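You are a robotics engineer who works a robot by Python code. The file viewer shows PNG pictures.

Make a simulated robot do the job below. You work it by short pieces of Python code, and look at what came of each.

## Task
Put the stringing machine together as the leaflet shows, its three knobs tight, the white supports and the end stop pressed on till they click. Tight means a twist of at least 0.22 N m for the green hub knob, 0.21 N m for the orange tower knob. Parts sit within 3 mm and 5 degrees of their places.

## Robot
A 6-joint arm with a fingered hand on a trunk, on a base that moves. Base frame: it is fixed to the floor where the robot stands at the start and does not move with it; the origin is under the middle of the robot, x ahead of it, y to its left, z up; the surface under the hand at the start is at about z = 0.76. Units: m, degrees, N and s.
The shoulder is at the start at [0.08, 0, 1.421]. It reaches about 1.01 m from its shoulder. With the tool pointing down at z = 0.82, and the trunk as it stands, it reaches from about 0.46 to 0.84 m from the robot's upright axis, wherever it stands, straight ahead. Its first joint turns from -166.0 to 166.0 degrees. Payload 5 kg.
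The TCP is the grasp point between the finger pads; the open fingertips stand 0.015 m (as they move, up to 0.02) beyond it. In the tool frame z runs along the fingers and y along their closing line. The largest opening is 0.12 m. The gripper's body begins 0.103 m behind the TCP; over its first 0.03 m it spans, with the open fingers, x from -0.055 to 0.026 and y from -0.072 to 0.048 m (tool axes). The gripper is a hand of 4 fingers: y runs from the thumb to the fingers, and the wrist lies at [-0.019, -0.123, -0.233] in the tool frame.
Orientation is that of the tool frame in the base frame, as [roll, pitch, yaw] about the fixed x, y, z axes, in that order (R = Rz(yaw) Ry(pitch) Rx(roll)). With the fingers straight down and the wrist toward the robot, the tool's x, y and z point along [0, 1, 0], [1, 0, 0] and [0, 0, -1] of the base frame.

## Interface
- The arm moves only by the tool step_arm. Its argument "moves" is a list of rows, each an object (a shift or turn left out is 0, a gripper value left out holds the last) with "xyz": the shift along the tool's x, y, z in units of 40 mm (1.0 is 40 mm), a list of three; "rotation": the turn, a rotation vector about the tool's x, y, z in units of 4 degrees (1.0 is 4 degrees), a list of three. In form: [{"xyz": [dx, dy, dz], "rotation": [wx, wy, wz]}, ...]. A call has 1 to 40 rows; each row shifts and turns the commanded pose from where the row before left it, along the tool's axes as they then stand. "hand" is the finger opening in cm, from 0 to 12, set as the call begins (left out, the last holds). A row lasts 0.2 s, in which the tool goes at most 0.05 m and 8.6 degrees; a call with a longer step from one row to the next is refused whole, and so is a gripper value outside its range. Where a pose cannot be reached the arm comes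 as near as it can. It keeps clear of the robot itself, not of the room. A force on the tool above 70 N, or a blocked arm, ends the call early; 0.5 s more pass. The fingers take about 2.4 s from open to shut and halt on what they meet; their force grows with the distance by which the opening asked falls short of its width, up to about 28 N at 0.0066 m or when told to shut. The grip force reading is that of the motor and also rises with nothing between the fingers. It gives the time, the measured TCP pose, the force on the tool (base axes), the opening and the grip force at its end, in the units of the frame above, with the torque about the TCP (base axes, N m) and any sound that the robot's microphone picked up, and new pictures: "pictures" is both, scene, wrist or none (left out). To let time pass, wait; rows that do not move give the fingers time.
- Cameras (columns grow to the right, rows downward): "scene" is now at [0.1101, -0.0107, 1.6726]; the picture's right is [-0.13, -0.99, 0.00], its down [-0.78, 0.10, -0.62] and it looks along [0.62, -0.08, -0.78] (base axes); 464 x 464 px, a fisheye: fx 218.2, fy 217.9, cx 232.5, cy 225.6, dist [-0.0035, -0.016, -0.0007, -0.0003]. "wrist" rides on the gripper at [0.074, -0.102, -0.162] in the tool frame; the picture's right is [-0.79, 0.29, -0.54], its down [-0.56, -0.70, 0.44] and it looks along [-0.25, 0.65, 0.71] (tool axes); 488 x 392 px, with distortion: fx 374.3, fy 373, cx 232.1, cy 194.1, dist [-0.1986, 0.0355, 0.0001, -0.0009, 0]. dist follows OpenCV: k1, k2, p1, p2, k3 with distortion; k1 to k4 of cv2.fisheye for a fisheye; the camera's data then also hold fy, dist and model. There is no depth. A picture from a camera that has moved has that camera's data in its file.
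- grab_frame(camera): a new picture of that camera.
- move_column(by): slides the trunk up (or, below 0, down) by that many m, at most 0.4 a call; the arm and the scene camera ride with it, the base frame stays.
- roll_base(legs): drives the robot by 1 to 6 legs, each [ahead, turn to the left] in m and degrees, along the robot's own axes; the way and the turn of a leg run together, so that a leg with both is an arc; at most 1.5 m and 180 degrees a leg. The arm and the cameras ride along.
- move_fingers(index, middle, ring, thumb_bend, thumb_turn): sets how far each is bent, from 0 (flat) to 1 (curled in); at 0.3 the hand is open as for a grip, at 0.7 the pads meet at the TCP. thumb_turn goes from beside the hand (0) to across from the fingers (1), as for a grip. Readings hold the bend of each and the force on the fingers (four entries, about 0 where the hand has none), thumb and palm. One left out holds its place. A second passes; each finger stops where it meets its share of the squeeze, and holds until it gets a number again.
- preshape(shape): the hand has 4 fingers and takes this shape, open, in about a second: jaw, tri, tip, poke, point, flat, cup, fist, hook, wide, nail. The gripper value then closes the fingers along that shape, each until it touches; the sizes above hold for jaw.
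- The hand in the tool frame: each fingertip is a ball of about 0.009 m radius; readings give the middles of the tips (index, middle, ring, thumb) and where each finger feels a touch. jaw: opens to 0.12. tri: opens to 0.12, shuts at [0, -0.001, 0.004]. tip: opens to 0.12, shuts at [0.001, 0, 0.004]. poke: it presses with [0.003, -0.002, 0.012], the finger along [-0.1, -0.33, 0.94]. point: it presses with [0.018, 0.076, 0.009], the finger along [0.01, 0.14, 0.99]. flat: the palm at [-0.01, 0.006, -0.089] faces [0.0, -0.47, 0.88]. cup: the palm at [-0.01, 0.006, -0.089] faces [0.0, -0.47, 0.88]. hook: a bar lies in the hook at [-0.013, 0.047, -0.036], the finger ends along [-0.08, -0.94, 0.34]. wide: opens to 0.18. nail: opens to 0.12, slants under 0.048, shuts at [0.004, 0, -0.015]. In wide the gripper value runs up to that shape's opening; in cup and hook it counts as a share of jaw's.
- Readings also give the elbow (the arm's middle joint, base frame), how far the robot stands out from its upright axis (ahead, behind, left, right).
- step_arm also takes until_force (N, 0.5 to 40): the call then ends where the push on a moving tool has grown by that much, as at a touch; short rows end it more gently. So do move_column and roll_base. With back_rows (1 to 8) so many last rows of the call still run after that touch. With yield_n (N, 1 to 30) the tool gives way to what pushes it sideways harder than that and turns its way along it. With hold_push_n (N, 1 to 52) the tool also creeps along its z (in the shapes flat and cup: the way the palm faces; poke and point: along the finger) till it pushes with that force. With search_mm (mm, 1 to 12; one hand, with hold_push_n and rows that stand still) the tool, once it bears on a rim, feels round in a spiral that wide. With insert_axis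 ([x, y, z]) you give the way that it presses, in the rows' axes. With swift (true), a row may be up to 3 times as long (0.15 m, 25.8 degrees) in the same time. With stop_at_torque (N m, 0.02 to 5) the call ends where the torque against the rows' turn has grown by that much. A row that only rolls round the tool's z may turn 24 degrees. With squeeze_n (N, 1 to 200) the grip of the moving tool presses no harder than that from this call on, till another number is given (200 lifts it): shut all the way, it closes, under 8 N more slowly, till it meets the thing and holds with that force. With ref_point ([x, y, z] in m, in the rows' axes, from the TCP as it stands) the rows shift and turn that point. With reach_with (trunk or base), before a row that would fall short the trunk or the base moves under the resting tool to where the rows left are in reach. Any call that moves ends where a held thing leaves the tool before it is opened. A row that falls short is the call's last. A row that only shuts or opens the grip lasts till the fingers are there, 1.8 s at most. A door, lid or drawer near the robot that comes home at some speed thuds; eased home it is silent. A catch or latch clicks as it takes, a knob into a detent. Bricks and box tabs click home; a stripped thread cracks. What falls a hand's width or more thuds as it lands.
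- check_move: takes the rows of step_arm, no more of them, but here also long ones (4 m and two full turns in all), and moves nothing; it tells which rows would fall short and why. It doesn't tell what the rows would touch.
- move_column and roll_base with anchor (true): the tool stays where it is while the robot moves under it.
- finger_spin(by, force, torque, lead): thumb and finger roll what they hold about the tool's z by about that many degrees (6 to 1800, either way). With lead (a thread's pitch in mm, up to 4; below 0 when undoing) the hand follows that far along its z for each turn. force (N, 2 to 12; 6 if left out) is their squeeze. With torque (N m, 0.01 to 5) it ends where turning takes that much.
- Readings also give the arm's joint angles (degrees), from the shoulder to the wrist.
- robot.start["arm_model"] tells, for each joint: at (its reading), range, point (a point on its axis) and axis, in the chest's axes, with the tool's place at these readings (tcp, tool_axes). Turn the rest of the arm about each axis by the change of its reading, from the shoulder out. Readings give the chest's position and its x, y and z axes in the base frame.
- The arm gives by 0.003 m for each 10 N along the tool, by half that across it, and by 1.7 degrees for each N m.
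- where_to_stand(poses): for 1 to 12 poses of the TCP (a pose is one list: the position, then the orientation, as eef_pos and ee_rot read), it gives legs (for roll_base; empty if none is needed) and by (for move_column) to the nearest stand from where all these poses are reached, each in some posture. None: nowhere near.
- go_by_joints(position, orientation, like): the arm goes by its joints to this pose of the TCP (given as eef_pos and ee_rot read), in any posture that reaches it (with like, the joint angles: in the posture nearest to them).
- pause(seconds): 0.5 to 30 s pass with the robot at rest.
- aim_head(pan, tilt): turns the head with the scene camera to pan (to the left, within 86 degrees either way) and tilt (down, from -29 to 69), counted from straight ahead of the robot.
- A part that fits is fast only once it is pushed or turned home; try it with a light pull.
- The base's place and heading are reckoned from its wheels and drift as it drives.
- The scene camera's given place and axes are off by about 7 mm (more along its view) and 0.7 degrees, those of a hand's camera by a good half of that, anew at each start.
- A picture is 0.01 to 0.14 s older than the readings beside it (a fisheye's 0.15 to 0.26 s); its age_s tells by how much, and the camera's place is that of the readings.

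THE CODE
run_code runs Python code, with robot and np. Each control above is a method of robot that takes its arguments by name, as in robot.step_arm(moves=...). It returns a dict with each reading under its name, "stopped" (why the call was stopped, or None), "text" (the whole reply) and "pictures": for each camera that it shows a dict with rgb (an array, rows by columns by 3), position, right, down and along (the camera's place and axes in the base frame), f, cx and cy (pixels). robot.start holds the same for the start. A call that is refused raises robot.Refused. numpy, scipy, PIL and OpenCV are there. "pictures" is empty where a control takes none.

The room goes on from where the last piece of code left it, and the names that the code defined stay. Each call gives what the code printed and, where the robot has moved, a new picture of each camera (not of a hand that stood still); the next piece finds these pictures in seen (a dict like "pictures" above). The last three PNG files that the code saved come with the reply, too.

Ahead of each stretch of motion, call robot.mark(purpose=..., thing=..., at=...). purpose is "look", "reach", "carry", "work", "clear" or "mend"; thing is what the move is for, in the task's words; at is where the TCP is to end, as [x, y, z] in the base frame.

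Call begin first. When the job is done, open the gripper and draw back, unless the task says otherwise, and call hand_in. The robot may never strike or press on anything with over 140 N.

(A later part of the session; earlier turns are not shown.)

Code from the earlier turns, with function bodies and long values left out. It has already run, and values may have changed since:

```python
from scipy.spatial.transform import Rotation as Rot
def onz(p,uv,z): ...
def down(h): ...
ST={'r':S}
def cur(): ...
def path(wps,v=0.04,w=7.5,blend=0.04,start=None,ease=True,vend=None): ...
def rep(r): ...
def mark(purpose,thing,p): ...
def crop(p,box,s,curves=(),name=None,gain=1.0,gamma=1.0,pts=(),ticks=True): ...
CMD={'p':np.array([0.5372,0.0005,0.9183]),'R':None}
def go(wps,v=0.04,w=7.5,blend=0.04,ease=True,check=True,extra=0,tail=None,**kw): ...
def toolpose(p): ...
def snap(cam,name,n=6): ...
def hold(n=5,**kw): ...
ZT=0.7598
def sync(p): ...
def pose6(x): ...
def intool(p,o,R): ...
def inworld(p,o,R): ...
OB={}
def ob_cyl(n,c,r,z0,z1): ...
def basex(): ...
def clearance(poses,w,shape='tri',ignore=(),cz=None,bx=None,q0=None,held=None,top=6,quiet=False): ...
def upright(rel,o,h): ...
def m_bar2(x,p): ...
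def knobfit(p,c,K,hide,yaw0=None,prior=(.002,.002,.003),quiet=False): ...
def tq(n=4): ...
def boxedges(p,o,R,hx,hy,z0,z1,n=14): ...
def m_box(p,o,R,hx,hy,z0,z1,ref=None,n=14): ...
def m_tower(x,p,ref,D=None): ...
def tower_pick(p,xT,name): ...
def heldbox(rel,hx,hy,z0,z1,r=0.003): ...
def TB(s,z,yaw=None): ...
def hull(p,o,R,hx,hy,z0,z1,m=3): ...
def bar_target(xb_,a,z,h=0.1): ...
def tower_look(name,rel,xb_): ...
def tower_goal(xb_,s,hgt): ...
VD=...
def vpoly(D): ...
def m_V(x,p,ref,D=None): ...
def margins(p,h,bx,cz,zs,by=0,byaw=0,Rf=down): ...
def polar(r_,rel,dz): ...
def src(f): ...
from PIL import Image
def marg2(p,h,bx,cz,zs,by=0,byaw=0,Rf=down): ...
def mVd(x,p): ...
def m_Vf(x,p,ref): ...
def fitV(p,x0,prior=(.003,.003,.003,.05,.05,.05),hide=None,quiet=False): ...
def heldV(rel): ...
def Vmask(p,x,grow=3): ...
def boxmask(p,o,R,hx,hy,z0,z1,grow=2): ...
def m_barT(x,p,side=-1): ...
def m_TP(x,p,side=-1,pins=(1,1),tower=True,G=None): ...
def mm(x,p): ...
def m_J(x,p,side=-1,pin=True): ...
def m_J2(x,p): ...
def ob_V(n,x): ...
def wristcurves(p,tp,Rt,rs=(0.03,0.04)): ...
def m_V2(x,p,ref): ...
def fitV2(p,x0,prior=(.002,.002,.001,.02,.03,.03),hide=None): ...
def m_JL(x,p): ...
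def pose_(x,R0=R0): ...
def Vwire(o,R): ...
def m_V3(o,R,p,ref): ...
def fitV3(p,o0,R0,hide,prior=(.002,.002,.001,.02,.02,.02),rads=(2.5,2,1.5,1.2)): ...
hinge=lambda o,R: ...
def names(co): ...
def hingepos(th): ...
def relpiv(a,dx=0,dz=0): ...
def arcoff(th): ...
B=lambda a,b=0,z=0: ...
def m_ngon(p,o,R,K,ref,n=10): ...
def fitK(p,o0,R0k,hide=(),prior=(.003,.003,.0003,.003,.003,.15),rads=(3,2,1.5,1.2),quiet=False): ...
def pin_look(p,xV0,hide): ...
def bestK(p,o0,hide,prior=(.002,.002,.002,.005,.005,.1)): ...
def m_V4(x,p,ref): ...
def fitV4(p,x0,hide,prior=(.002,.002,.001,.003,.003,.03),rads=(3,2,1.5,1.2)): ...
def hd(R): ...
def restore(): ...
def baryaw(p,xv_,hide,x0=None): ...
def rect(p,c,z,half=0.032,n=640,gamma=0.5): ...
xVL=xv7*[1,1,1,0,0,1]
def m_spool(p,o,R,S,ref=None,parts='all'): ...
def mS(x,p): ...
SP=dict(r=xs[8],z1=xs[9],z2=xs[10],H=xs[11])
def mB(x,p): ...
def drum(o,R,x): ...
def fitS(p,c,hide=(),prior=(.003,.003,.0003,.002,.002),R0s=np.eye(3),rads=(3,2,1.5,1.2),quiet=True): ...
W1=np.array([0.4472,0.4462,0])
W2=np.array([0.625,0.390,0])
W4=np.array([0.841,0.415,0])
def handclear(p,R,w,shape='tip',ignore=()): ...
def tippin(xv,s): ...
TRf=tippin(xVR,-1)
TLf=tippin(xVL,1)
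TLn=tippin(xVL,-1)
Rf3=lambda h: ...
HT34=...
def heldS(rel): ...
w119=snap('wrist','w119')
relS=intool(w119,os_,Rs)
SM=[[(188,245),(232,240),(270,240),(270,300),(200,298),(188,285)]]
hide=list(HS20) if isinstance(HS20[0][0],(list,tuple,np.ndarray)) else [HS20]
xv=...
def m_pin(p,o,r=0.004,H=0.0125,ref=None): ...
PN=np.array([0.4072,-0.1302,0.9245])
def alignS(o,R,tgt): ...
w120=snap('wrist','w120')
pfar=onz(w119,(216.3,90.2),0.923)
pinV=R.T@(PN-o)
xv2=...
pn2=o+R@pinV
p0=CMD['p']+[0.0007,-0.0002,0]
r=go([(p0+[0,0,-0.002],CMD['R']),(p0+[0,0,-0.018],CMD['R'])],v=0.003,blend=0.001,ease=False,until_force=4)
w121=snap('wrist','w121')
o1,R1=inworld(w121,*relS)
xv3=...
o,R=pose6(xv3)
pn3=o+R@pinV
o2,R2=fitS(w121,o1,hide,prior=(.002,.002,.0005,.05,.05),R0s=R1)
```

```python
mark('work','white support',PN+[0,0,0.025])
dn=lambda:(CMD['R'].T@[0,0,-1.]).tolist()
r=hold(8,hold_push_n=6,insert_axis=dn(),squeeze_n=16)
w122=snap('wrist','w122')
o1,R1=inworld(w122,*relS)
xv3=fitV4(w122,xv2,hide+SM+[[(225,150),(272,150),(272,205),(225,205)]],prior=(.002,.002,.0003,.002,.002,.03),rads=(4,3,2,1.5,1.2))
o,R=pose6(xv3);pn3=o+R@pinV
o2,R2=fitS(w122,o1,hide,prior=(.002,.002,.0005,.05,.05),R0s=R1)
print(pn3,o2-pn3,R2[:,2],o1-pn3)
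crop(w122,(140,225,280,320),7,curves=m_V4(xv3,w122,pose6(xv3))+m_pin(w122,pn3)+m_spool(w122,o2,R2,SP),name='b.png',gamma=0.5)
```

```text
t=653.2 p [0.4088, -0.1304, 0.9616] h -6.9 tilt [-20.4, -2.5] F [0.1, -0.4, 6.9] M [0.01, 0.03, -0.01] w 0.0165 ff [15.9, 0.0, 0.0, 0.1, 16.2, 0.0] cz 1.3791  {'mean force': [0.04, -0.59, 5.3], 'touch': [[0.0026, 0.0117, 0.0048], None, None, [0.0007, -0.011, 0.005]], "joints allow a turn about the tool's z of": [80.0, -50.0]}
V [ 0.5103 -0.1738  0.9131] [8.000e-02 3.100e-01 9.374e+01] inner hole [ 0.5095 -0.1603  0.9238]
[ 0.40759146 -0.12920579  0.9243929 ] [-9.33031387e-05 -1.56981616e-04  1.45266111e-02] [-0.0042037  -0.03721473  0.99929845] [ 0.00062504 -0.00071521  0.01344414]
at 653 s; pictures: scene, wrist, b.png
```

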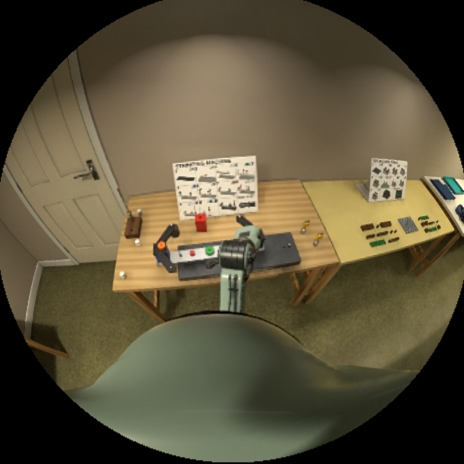

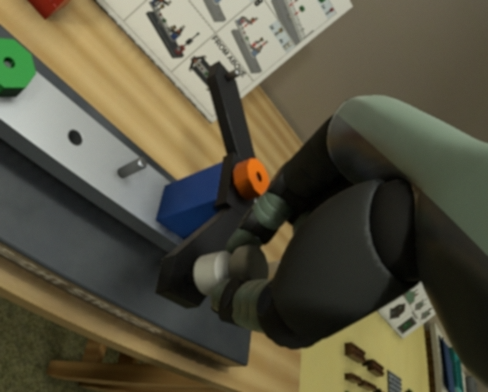

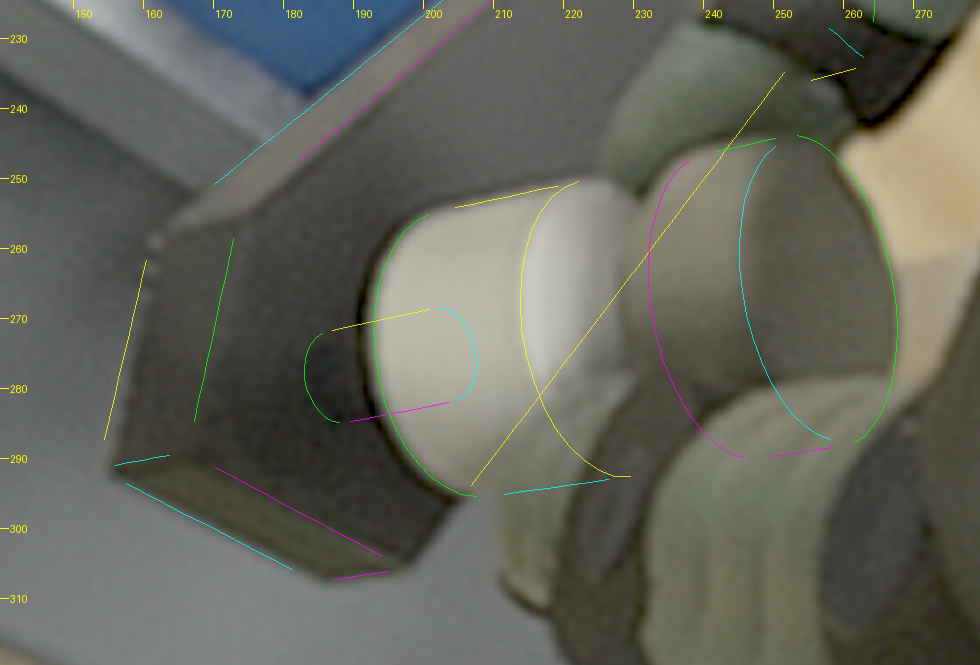

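```python
def slide(d,n,push,pre=2,post=2,**kw):
    R=CMD['R'];rows=[{'xyz':[0,0,0]}]*pre+[{'xyz':(R.T@np.array(d)/n/0.04).tolist()}]*n+[{'xyz':[0,0,0]}]*post
    r=rep(robot.step_arm(moves=rows,hold_push_n=push,insert_axis=dn(),**kw));CMD['p'],CMD['R']=cur();return r
def lookS(name,xv0,rel,pinV,box=(140,225,280,320),xh=()):
    w=snap('wrist',name);o1,R1=inworld(w,*rel)
    xv3=fitV4(w,xv0,hide+SM+list(xh),prior=(.002,.002,.0003,.002,.002,.03),rads=(4,3,2,1.5,1.2))
    o,R=pose6(xv3);pn3=o+R@pinV
    o2,R2=fitS(w,o1,hide,prior=(.002,.002,.0005,.05,.05),R0s=R1)
    print('pin',pn3.round(4),'fit-pin',((o2-pn3)*1e3).round(1),'axis',R2[:,2].round(3),'rel-pin',((o1-pn3)*1e3).round(1))
    crop(w,box,7,curves=m_V4(xv3,w,pose6(xv3))+m_pin(w,pn3)+m_spool(w,o2,R2,SP),name='b.png',gamma=0.5)
    return w,xv3,o2,R2
r=slide([-0.0014,0.0014,0],7,2.5)
w123,xv3,o2,R2=lookS('w123',xv2,relS,pinV,xh=[[(225,150),(272,150),(272,205),(225,205)]])
```

```text
t=655.8 p [0.4059, -0.1286, 0.958] h -6.9 tilt [-20.4, -2.0] F [-0.6, 0.3, 0.0] M [0.0, 0.0, 0.01] w 0.0159 ff [7.0, 0.1, 0.1, 0.0, 7.2, 0.0] cz 1.379  {'mean force': [-0.16, 0.06, -0.04], 'touch': [[0.0015, 0.0111, 0.0049], None, None, [0.0016, -0.0111, 0.004]], "joints allow a turn about the tool's z of": [80.0, -50.0]}
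V [ 0.5099 -0.1737  0.9131] [4.000e-02 2.900e-01 9.378e+01] inner hole [ 0.509  -0.1601  0.9238]
pin [ 0.4071 -0.1292  0.9244] fit-pin [-1.9  2.4  9.2] axis [-0.012 -0.025  1.   ] rel-pin [-1.6  1.1  9.1]
at 656 s; pictures: scene, wrist, b.png
```

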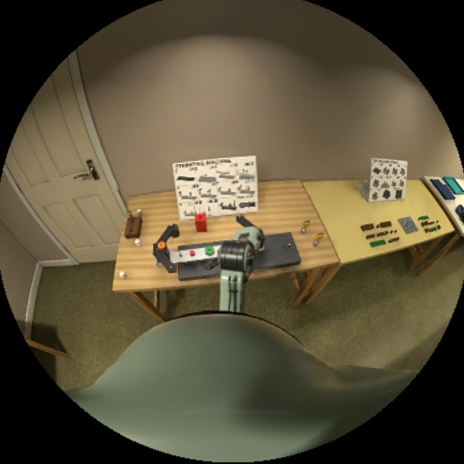

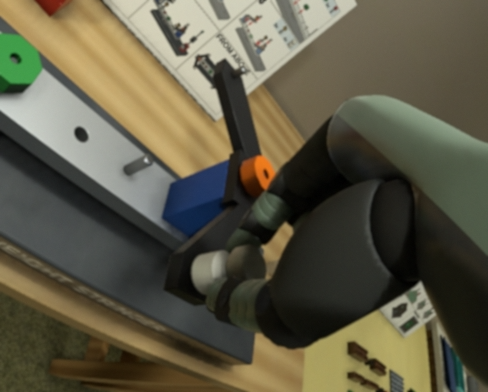

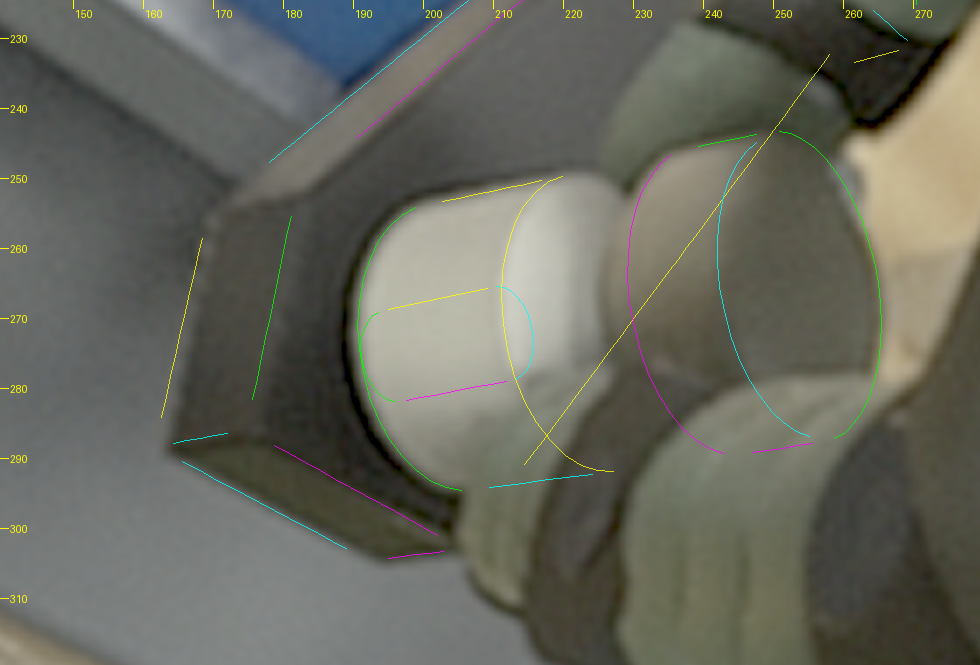

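```python
r=hold(8,hold_push_n=10,insert_axis=dn(),squeeze_n=16)
print([l for l in r['text'].split('\n') if 'sound' in l or 'click' in l])
w124,xv3,o2,R2=lookS('w124',xv2,relS,pinV,xh=[[(225,140),(285,140),(285,205),(225,205)]])
```

```text
t=657.7 p [0.4073, -0.1288, 0.9492] h -7.0 tilt [-20.5, -2.3] F [0.6, 0.4, 9.0] M [0.01, 0.05, -0.01] w 0.0157 ff [17.3, 0.0, 0.0, 0.0, 16.9, 0.0] cz 1.379  {'mean force': [0.27, 0.06, 6.39], 'touch': [[0.0023, 0.0111, 0.005], None, None, [0.0011, -0.0104, 0.0052]], "joints allow a turn about the tool's z of": [80.0, -60.0], 'heard': 'snap'}
[]
V [ 0.5109 -0.1743  0.9132] [4.000e-02 1.400e-01 9.375e+01] inner hole [ 0.51   -0.1607  0.9239]
pin [ 0.4082 -0.1296  0.9242] fit-pin [-1.6  1.9  1.6] axis [ 0.014 -0.035  0.999] rel-pin [-1.2  1.4  0.6]
at 658 s; pictures: scene, wrist, b.png
```

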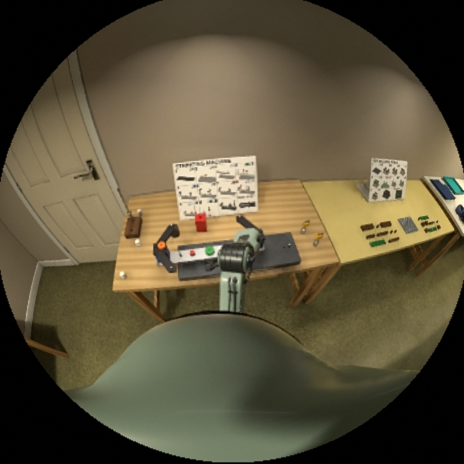

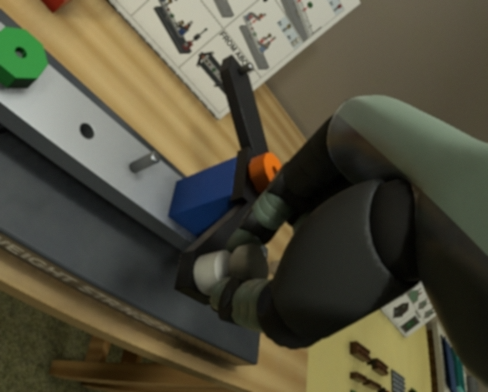

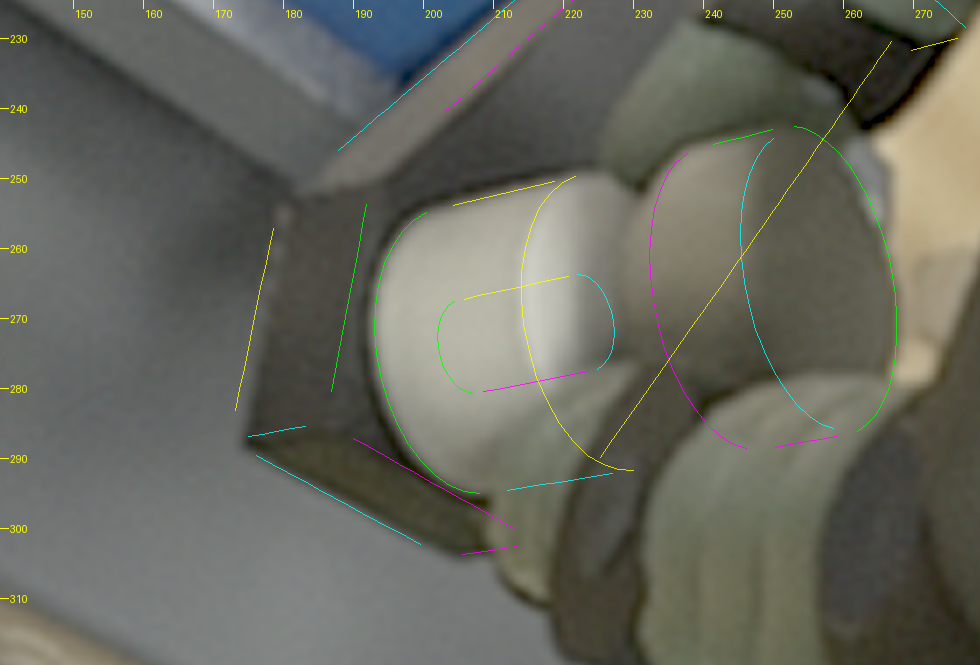

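```python
def pull(d,n=6,**kw):
    R=CMD['R'];rows=[{'xyz':(R.T@np.array([0,0,d])/n/0.04).tolist()}]*n+[{'xyz':[0,0,0]}]*2
    r=rep(robot.step_arm(moves=rows,**kw));CMD['p'],CMD['R']=cur();return r
r=pull(0.0045,4)
w125,xv3,o2,R2=lookS('w125',xv2,relS,pinV,xh=[[(225,140),(285,140),(285,205),(225,205)]])
```

```text
t=659.0 p [0.4074, -0.1294, 0.9497] h -6.9 tilt [-20.6, -2.2] F [0.9, 2.6, 1.4] M [0.0, 0.04, 0.01] w 0.016 ff [16.6, 0.0, 0.0, 0.0, 15.6, 0.0] cz 1.3802  {'mean force': [1.53, 1.21, 1.02], 'touch': [[0.0017, 0.0113, 0.0041], None, None, [0.0002, -0.0113, 0.005]], "joints allow a turn about the tool's z of": [80.0, -60.0]}
V [ 0.5105 -0.1738  0.913 ] [3.00e-02 1.70e-01 9.39e+01] inner hole [ 0.5096 -0.1603  0.9237]
pin [ 0.4076 -0.1295  0.9241] fit-pin [-1.9  2.1  1.8] axis [ 0.024 -0.027  0.999] rel-pin [-1.4  1.2  1.3]
at 659 s; pictures: scene, wrist, b.png
```

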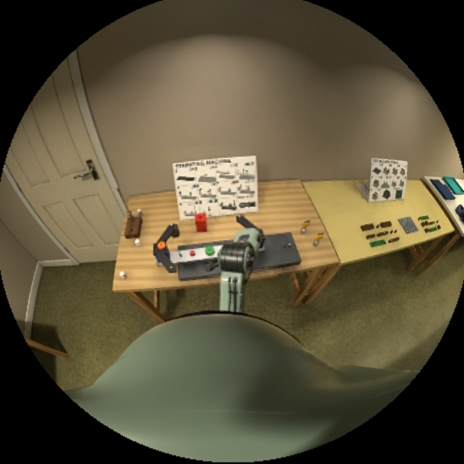

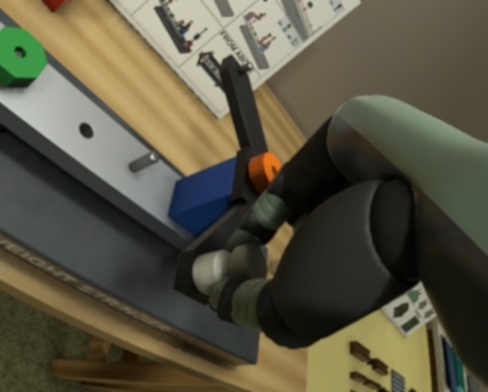

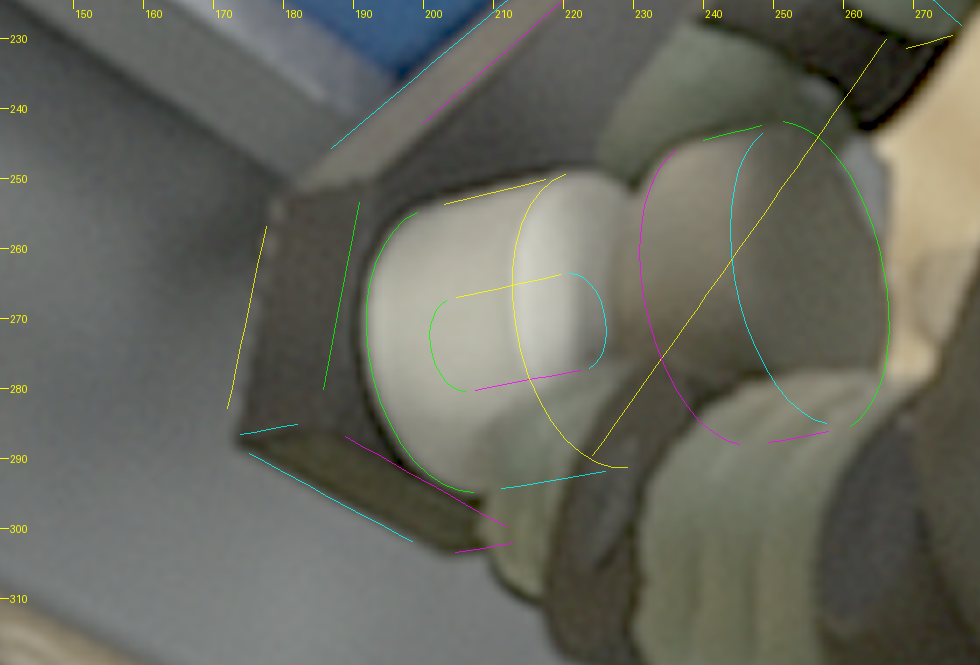

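```python
r=pull(0.003,3)
w126,xv3,o2,R2=lookS('w126',xv2,relS,pinV,xh=[[(225,140),(285,140),(285,205),(225,205)]])
```

```text
t=660.1 p [0.4072, -0.1289, 0.9496] h -6.9 tilt [-20.6, -2.2] F [2.5, 1.2, -5.7] M [-0.0, 0.04, 0.02] w 0.0152 ff [15.7, 0.1, 0.0, 0.0, 13.9, 0.0] cz 1.3799  {'mean force': [2.16, -0.36, -4.8], 'touch': [[0.0015, 0.0106, 0.0034], None, None, [0.0008, -0.01, 0.004]], "joints allow a turn about the tool's z of": [80.0, -60.0]}
V [ 0.5104 -0.1738  0.9132] [5.00e-02 1.20e-01 9.39e+01] inner hole [ 0.5095 -0.1602  0.9239]
pin [ 0.4076 -0.1294  0.9241] fit-pin [-1.9  2.2  2. ] axis [ 0.019 -0.022  1.   ] rel-pin [-1.5  1.   1.8]
at 660 s; pictures: scene, wrist, b.png
```

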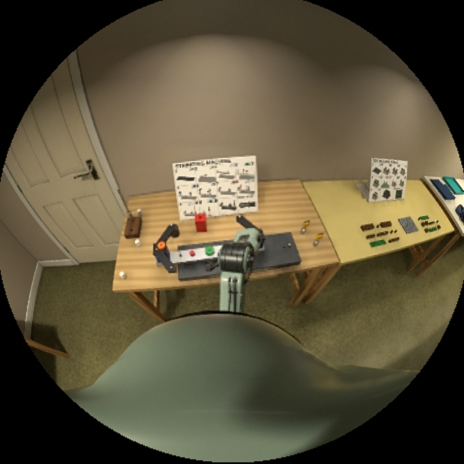

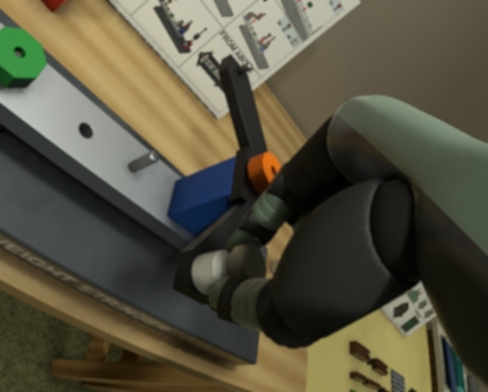

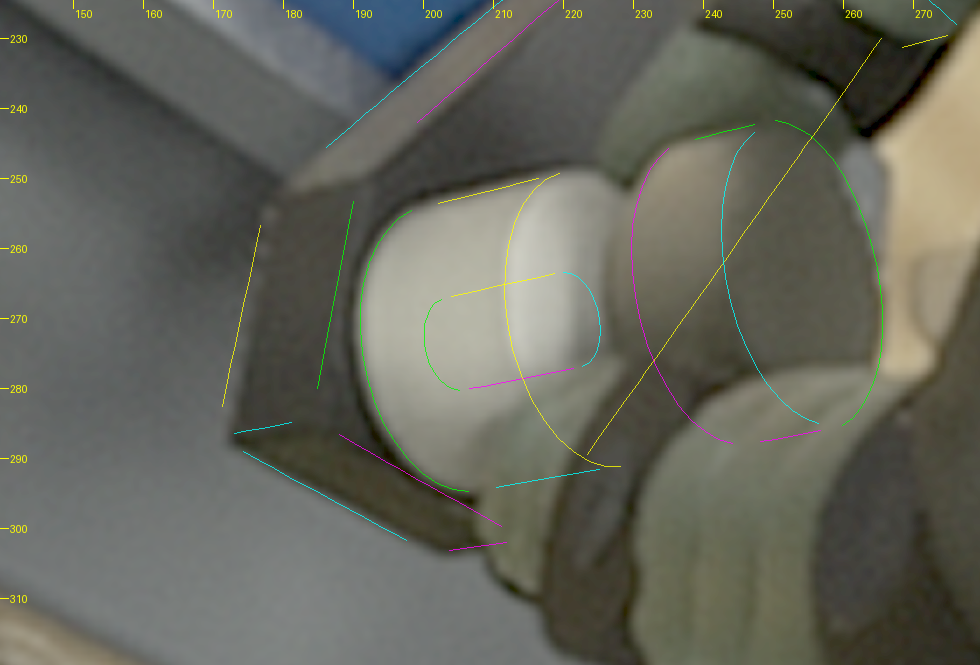

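```python
for n in range(112,120):
    w=globals().get('w%d'%n)
    if w is None: continue
    t,R=toolpose(w);print(n,t.round(4),'h %.1f'%hd(R),Rot.from_matrix(R@down(hd(R)).T).as_rotvec(degrees=True).round(1))
print(list(OB.keys()))
print(W1,W2,W4,TLn,TLf,TRf)
ims=[crop(globals()['w%d'%n],(0,0,488,392),1,ticks=False) for n in (115,116,117,118) if 'w%d'%n in globals()]
I=Image.new('RGB',(976,784))
for i,im in enumerate(ims): I.paste(im,((i%2)*488,(i//2)*392))
I.save('a.png')
```

```text
112 [ 0.5082 -0.1603  0.953 ] h -8.9 [-0.2 -0.6 -0. ]
113 [ 0.5073 -0.1598  0.9457] h -20.9 [-0.3 -0.1 -0. ]
114 [ 0.5073 -0.1598  0.9445] h -20.8 [-0.4 -0.1 -0. ]
115 [ 0.5134 -0.1586  0.9394] h -63.5 [ 0.  -1.7  0. ]
116 [0.7285 0.1216 0.8333] h 0.1 [-18.   -1.   -0.2]
117 [0.7318 0.1198 0.7849] h 0.5 [-17.9  -1.1  -0.1]
118 [0.7318 0.1197 0.7851] h 0.5 [-17.9  -1.1  -0.2]
119 [ 0.4069 -0.1267  0.98  ] h -7.2 [-18.2  -2.5  -0.7]
['table', 'wall', 'plate', 'bar', 'pin_iL', 'pin_oL', 'postL', 'pin_iR', 'pin_oR', 'postR', 'leaflet', 'holder', 'rod', 'collar', 'white1', 'white2', 'white4', 'stop', 'weight', 'block', 'clamp1', 'clamp2', 'redpin', 'green', 'towerL', 'towerR', 'VRc', 'VRw1', 'VRp1', 'VRw-1', 'VRp-1', 'VLc', 'VLw1', 'VLp1', 'VLw-1', 'VLp-1', 'knobL', 'bpin1', 'bpin2', 'knobR', 'drum']
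[0.4472 0.4462 0.    ] [0.625 0.39  0.   ] [0.841 0.415 0.   ] [0.38813742 0.16565964 0.92491078] [0.58778933 0.17745437 0.92491078] [ 0.6061197  -0.11253813  0.9245199 ]
at 660 s; pictures: a.png
```

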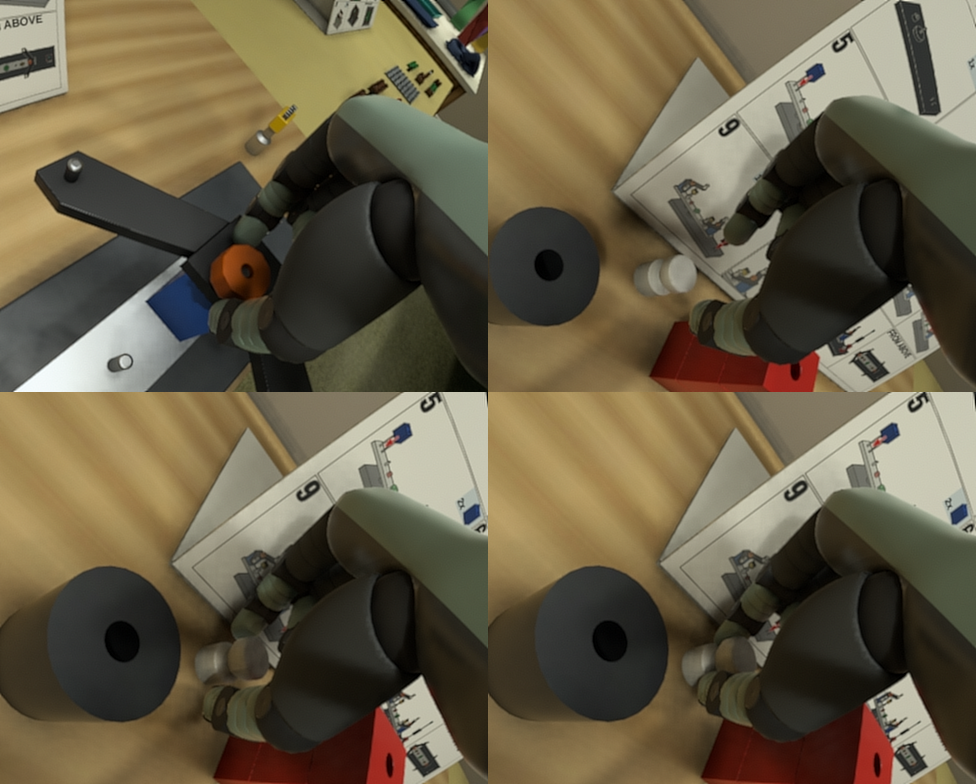

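```python
ob_cyl('supRn',PN[:2],0.012,0.9245,0.9595)
VD['ps']=0.0512
TLn=tippin(xVL,-1);TLf=tippin(xVL,1);TRf=tippin(xv3,-1);print(TLn,TLf,TRf)
bx=basex();cz=ST['r']['chest position'][2]
for h in (10,20,30,40,50):
    print(h,marg2([*W1[:2],0],h,bx,cz,[0.785,0.84,0.98])[0],marg2([*TLn[:2],0],h,bx,cz,[0.95,0.985])[0],marg2([*W2[:2],0],h,bx,cz,[0.785,0.84,0.98])[0],marg2([*TLf[:2],0],h,bx,cz,[0.95,0.985])[0])
p0,Rc=cur();p0=p0+[0,0,0.002]
wps=[(p0+[0,0,0.045],Rc),(np.array([0.43,0.05,1.0]),down(10)),(np.array([0.44,0.31,0.99]),down(25)),(np.array([0.4472,0.4462,0.88]),down(30)),(np.array([0.4472,0.4462,0.835]),down(30))]
ps=path(wps,0.045,7.5,0.04,start=(p0,Rc));print(len(ps))
_=clearance(ps,0.034,'tip',ignore=['supRn'])
```

```text
[0.38800178 0.16795563 0.92491078] [0.58765369 0.17975036 0.92491078] [ 0.60674005 -0.11588039  0.92372211]
10 m20(j4) m10(j4) m35(j4) m23(j4)
20 m23(j4) m11(j4) m37(j4) m24(j4)
30 m24(j4) m11(j4) m38(j4) m23(j4)
40 m25(j4) m 9(j4) m35(j2) m22(j4)
50 m25(j4) m 7(j4) m28(j2) m20(j4)
18
ik err 0.0000 elbow x 0.11 q [-45.0, 22.0, 84.0, -9.0, -69.0, 15.0] min margin 9 step 7 | VRp1-thumb 24mm@0, white1-thumb 29mm@17, VRw1-thumb 31mm@0, knobL-finger 39mm@8, VLp-1-thumb 47mm@8, pin_iL-finger 51mm@8
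at 660 s; pictures: none, as the robot has not moved
```

```python
mark('clear','white support',p0+[0,0,0.045])
R=CMD['R']
r=rep(robot.step_arm(moves=[{'xyz':(R.T@[0,0,-0.002]/0.04).tolist()},{'xyz':[0,0,0]},{'xyz':[0,0,0]}],hand=3.6));CMD['p'],CMD['R']=cur()
p0=CMD['p'].copy();Rc=CMD['R'].copy()
mark('reach','white support',[0.4472,0.4462,0.785])
wps=[(p0+[0,0,0.05],Rc),(np.array([0.43,0.05,1.0]),down(10)),(np.array([0.44,0.31,0.99]),down(25)),(np.array([0.4472,0.4462,0.88]),down(30)),(np.array([0.4472,0.4462,0.83]),down(30))]
r=go(wps,0.045,7.5,0.03,extra=1)
w127=snap('wrist','w127')
crop(w127,(100,180,300,360),5,curves=m_spool(w127,np.array([*W1[:2],ZT]),np.eye(3),SP),name='b.png')
```

```text
t=661.2 p [0.4073, -0.1299, 0.95] h -7.1 tilt [-20.5, -2.2] F [0.0, 0.0, -0.2] M [0.02, 0.0, 0.0] w 0.0318 ff [0.0, 0.1, 0.1, 0.0, 0.0, 0.1] cz 1.3797  {'mean force': [0.78, 0.53, -0.73], "joints allow a turn about the tool's z of": [80.0, -60.0]}
t=665.2 p [0.4449, 0.4479, 0.8281] h 30.1 tilt [-0.3, -0.2] F [0.9, 0.7, 0.0] M [0.0, -0.03, 0.01] w 0.0373 ff [0.1, 0.0, 0.0, 0.0, 0.0, 0.0] cz 1.3797  {"joints allow a turn about the tool's z of": [90.0, -100.0]}
   read-cmd mm [-2.3, 1.7, -1.9] deg [-0.26, -0.15, 0.07]
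at 665 s; pictures: scene, wrist, b.png
```

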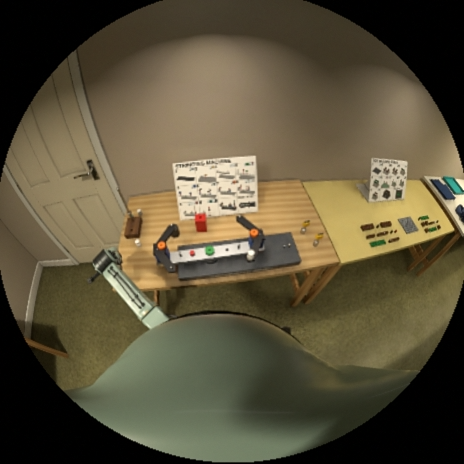

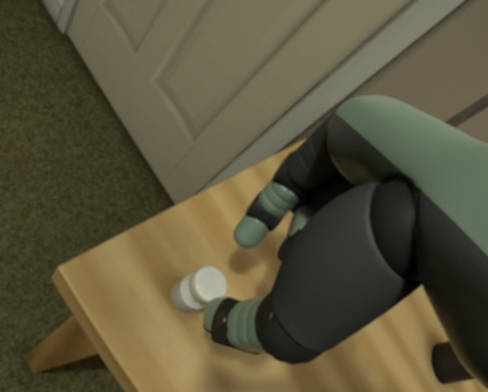

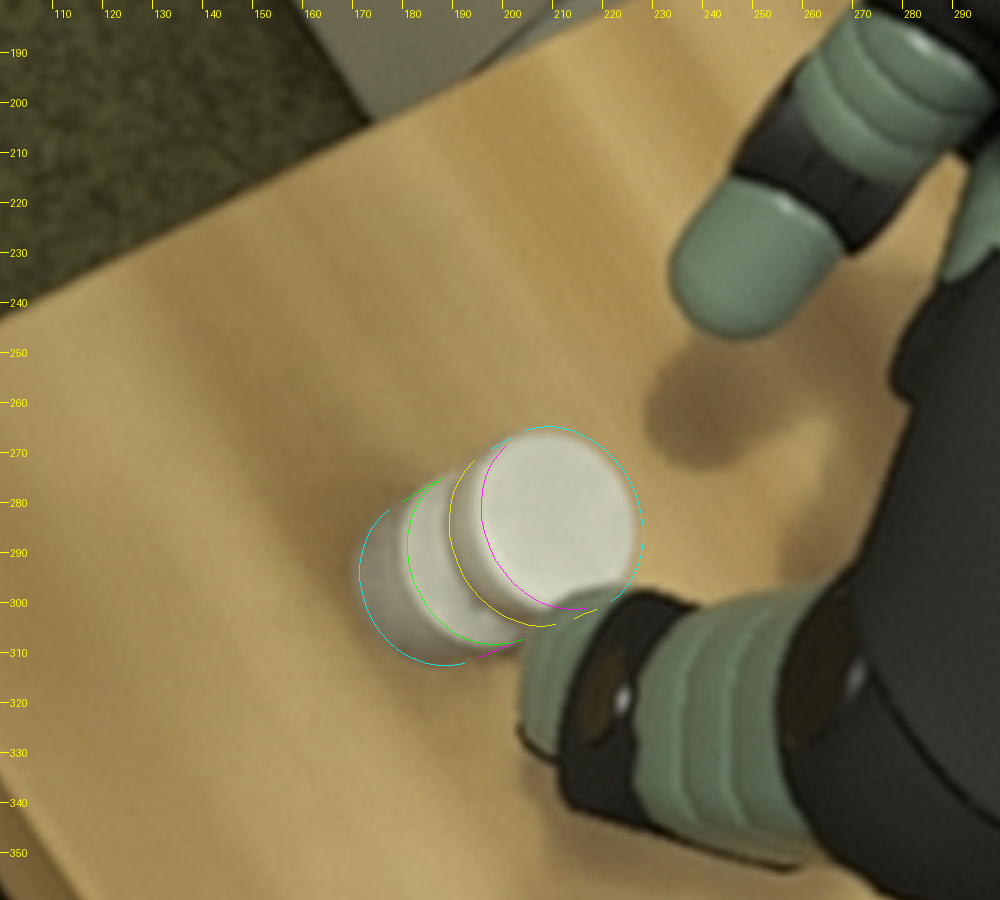

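```python
sync(w127)
hT=list(HT34)
oS,RS_=fitS(w127,[*W1[:2],ZT],hT,quiet=False);print(oS,RS_[:,2])
oSf,_=fitS(w127,[*W1[:2],ZT],hT,prior=(.01,.01,.01,.002,.002),quiet=False);print('free',oSf)
for w,tru in ((w120,None),(w121,12.9),(w122,12.9),(w123,None),(w124,0),(w125,0),(w126,0)):
    o1,R1=inworld(w,*relS)
    xq=fitV4(w,xv2,hide+SM+[[(225,140),(285,140),(285,205),(225,205)]],prior=(.005,.005,.005,.004,.004,.03),rads=(4,3,2,1.5,1.2))
    o,R=pose6(xq);pn3=o+R@pinV
    o2,R2=fitS(w,o1,hide,prior=(.005,.005,.005,.05,.05),R0s=R1)
    ro,rR=intool(w,o2,R2)
    print(w['name'],tru,'pin',pn3.round(4),'fit-pin',((o2-pn3)*1e3).round(1),'groove in tool',((ro+rR[:,2]*0.021)*1e3).round(1))
```

```text
fit [-0.0006, 0.0003, -0.0007, 0.0005, -0.0016] sd(e-3) [0.16, 0.06, 0.26, 1.8, 1.8] n 99 med px 0.19
[0.44657702 0.44651403 0.75907726] [-1.55174418e-03 -4.51680683e-04  9.99998694e-01]
fit [0.001, 0.0001, -0.0035, 0.0001, -0.0001] sd(e-3) [0.3, 0.07, 0.51, 1.8, 1.82] n 99 med px 0.18
free [0.44820441 0.44626842 0.75627308]
V [ 0.5092 -0.1733  0.9145] [-9.000e-02  3.800e-01  9.389e+01] inner hole [ 0.5084 -0.1597  0.9252]
w120 None pin [ 0.4064 -0.1289  0.9259] fit-pin [-0.7 -0.6 15.7] groove in tool [ 1.5 -1.2  2.2]
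V [ 0.5106 -0.174   0.9127] [ 0.16  0.29 93.88] inner hole [ 0.5097 -0.1604  0.9235]
w121 12.9 pin [ 0.4077 -0.1296  0.9241] fit-pin [-0.6  0.2 15.2] groove in tool [ 1.2 -1.3  1.8]
V [ 0.5107 -0.1742  0.9127] [9.000e-02 1.800e-01 9.381e+01] inner hole [ 0.5098 -0.1606  0.9234]
w122 12.9 pin [ 0.4079 -0.1297  0.9238] fit-pin [-0.6  0.6 15.4] groove in tool [ 1.2 -1.7  1.4]
V [ 0.5105 -0.1741  0.9126] [1.000e-02 1.200e-01 9.391e+01] inner hole [ 0.5095 -0.1606  0.9233]
w123 None pin [ 0.4076 -0.1298  0.9235] fit-pin [-2.4  3.1 10.1] groove in tool [ 2.3 -1.5  2.3]
V [ 0.5125 -0.1754  0.9119] [-8.000e-02 -3.300e-01  9.412e+01] inner hole [ 0.5114 -0.1618  0.9226]
w124 0 pin [ 0.4093 -0.1314  0.922 ] fit-pin [-3.1  4.1  4.1] groove in tool [ 1.3 -1.1  1.4]
V [ 0.5122 -0.1751  0.9116] [-0.12 -0.37 94.32] inner hole [ 0.5111 -0.1615  0.9223]
w125 0 pin [ 0.4089 -0.1315  0.9216] fit-pin [-3.3  4.3  4.5] groove in tool [ 1.9 -1.   1.8]
V [ 0.5119 -0.1749  0.912 ] [-5.000e-02 -3.300e-01  9.426e+01] inner hole [ 0.5109 -0.1613  0.9227]
w126 0 pin [ 0.4087 -0.1311  0.922 ] fit-pin [-3.1  4.   4.1] groove in tool [ 2.3 -0.9  2.3]
at 665 s; pictures: none, as the robot has not moved
```

```python
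Rg=down(30);GM=np.array([0.0006,-0.0005,0.0045])
pg=oS+[0,0,0.021]-Rg@GM;print(pg)
r=go([(pg+[0,0,0.02],Rg),(pg,Rg)],v=0.015,blend=0.01,extra=0,hand=3.6)
w128=snap('wrist','w128')
oS2,_=fitS(w128,oS,hT,quiet=False);print(oS2,(intool(w128,oS2+[0,0,0.021],np.eye(3))[0]*1e3).round(1))
crop(w128,(150,200,300,340),6,curves=m_spool(w128,oS2,np.eye(3),SP),name='b.png')
```

```text
[0.44731003 0.44624442 0.78457726]
t=666.4 p [0.4492, 0.4461, 0.7834] h 30.1 tilt [-0.3, -0.2] F [-0.1, 0.0, -0.6] M [0.01, -0.03, 0.01] w 0.0373 ff [0.0, 0.0, 0.0, 0.0, 0.1, 0.1] cz 1.3797  {"joints allow a turn about the tool's z of": [80.0, -90.0]}
   read-cmd mm [1.9, -0.1, -1.2] deg [-0.35, -0.2, 0.07]
fit [0.0, -0.0002, -0.0001, -0.0015, -0.0022] sd(e-3) [0.18, 0.06, 0.23, 1.78, 1.79] n 91 med px 0.20
[0.44661743 0.44633376 0.75894269] [ 0.9 -1.7  3.6]
at 666 s; pictures: scene, wrist, b.png
```

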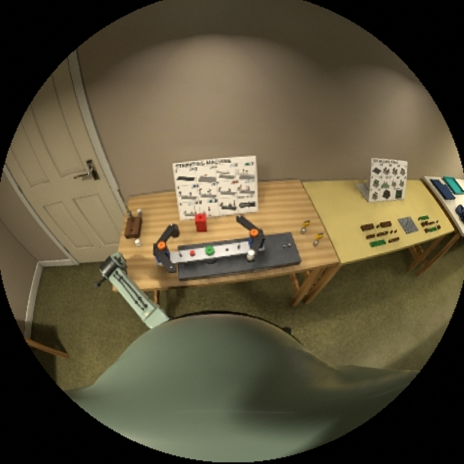

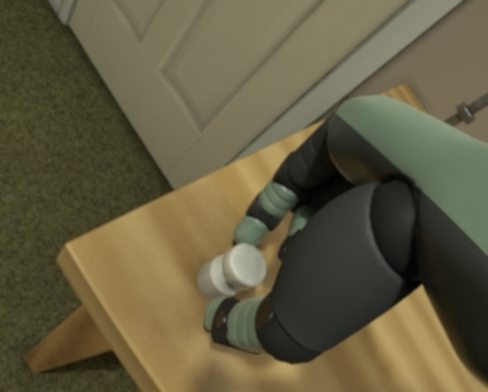

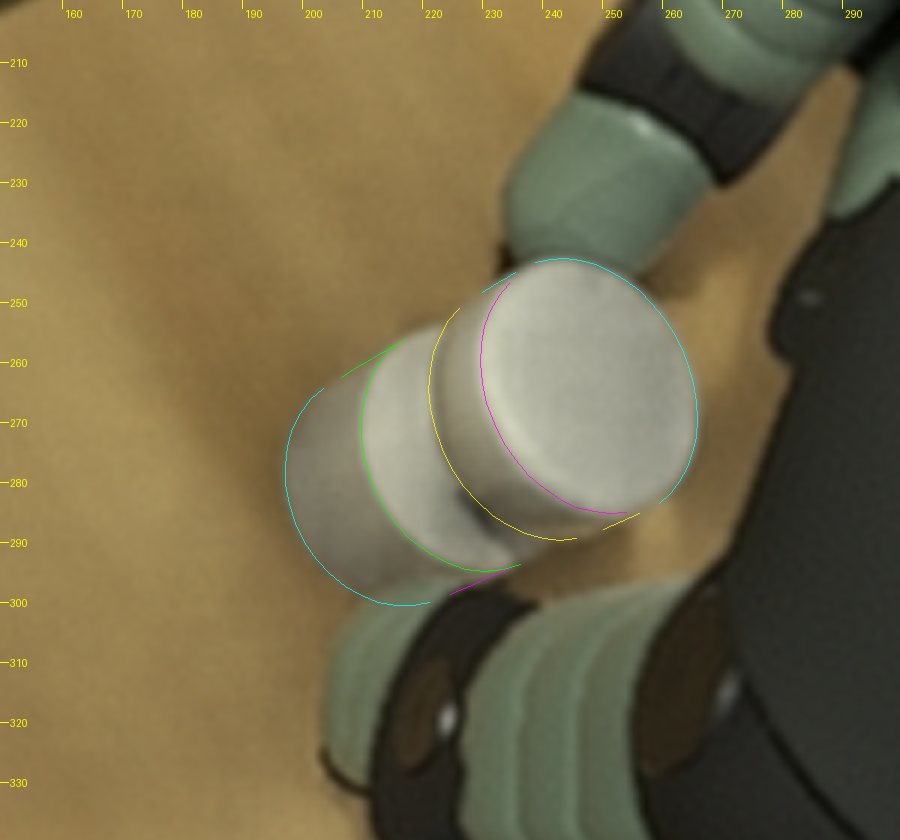

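```python
r=hold(5,hand=0,squeeze_n=14)
w129=snap('wrist','w129')
o2,R2=fitS(w129,oS2,hide,prior=(.002,.002,.0005,.05,.05),quiet=False);rel2=intool(w129,o2,R2)
print(o2,R2[:,2],((rel2[0]+rel2[1][:,2]*0.021)*1e3).round(1))
crop(w129,(150,200,300,340),6,curves=m_spool(w129,o2,R2,SP),name='b.png')
```

```text
t=668.8 p [0.4483, 0.4465, 0.7849] h 29.9 tilt [-0.0, 0.2] F [0.8, 0.4, 0.2] M [-0.0, 0.01, -0.02] w 0.0152 ff [13.1, 0.1, 0.0, 0.1, 13.1, 0.0] cz 1.3797  {'mean force': [0.15, 0.0, 0.14], 'touch': [[0.003, 0.0095, 0.0049], None, None, [0.0, -0.0128, 0.0032]], "joints allow a turn about the tool's z of": [80.0, -90.0]}
fit [-0.0022, -0.0001, 0.0008, -0.0155, 0.041] sd(e-3) [0.26, 0.09, 0.35, 4.51, 4.21] n 68 med px 0.19
[0.44443738 0.44621603 0.75972531] [0.04099341 0.01549039 0.99903933] [ 1.7 -2.2  3.8]
at 669 s; pictures: scene, wrist, b.png
```

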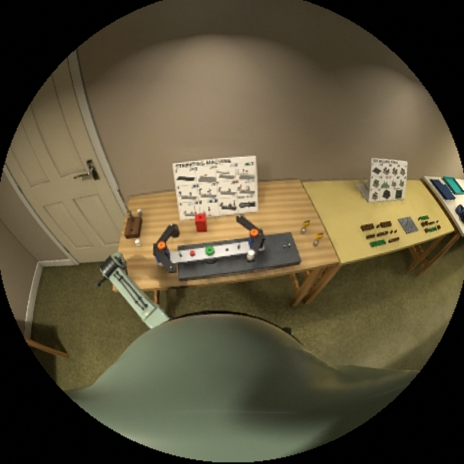

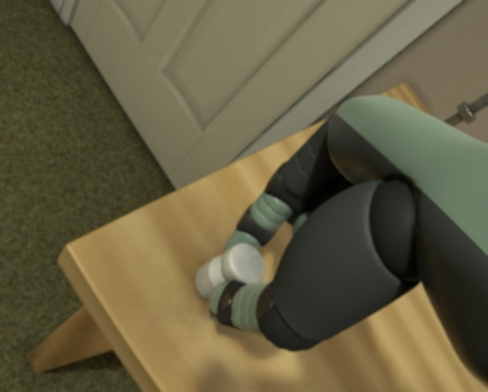

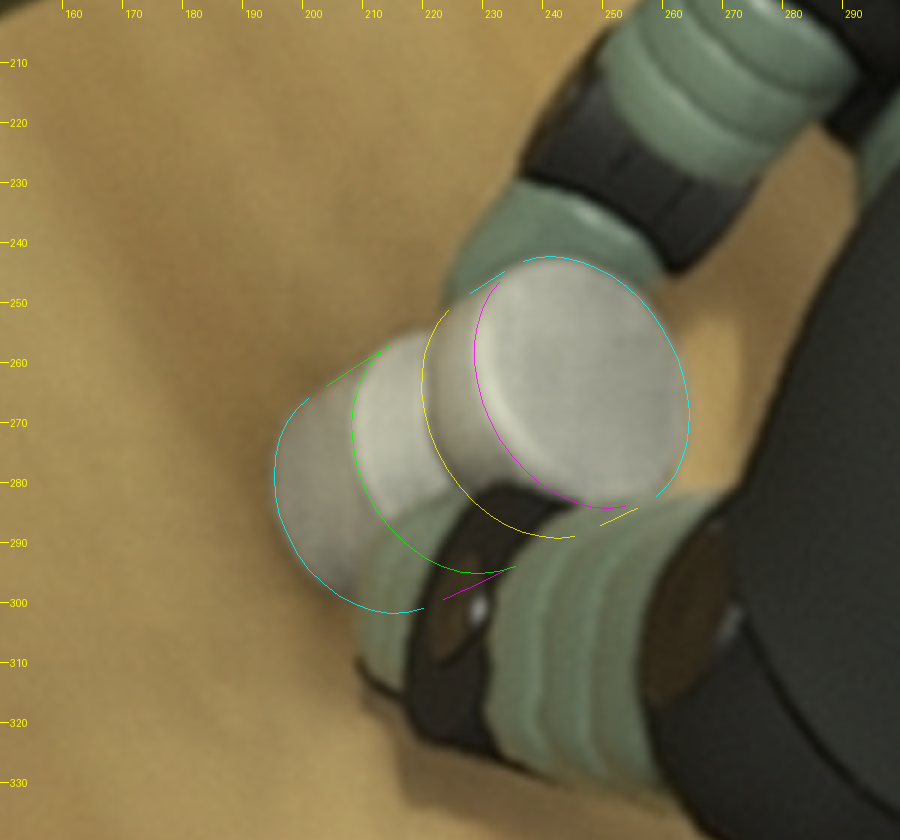

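```python
del OB['white1']
sync(w129)
tg=upright(rel2,TLn+[0,0,0.029],22)
wps=[(CMD['p']+[0,0,0.04],CMD['R']),(np.array([0.425,0.36,0.95]),upright(rel2,TLn,27)[1]),(np.array([0.40,0.25,0.99]),tg[1]),tg]
ps=path(wps,0.04,7.5,0.04,start=(CMD['p'],CMD['R']));print(len(ps))
_,e,b=clearance(ps[2:],0.016,'tip',held=heldS(rel2))
if min(v[0] for v in b.values())>0.008:
    mark('carry','white support',TLn+[0,0,0.025])
    r=go(wps,0.04,7.5,0.04,extra=1)
    w130=snap('wrist','w130')
    o1,R1=inworld(w130,*rel2)
    crop(w130,(110,190,290,350),5,curves=m_spool(w130,o1,R1,SP)+m_pin(w130,TLn)+m_V4(xVL,w130,pose6(xVL)),name='b.png',gamma=0.6)
```

```text
12
ik err 0.0000 elbow x 0.14 q [-19.0, 3.0, 136.0, 2.0, -100.0, -2.0] min margin 11 step 7 | VLp-1-HELD 14mm@9, VLw-1-HELD 27mm@9, VLc-HELD 55mm@5, knobL-finger 61mm@7, towerL-HELD 76mm@5, pin_iL-finger 81mm@7
t=671.6 p [0.3899, 0.1673, 0.9786] h 22.3 tilt [0.6, -2.0] F [0.1, 0.5, -0.5] M [0.0, -0.02, 0.01] w 0.0152 ff [12.7, 0.0, 0.1, 0.0, 12.6, 0.1] cz 1.3797  {'touch': [[0.0028, 0.0095, 0.0044], None, None, [0.0021, -0.0128, 0.0031]], "joints allow a turn about the tool's z of": [50.0, -50.0]}
   read-cmd mm [-0.6, 0.0, -0.2] deg [0.06, 0.27, 0.27]
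at 672 s; pictures: scene, wrist, b.png
```

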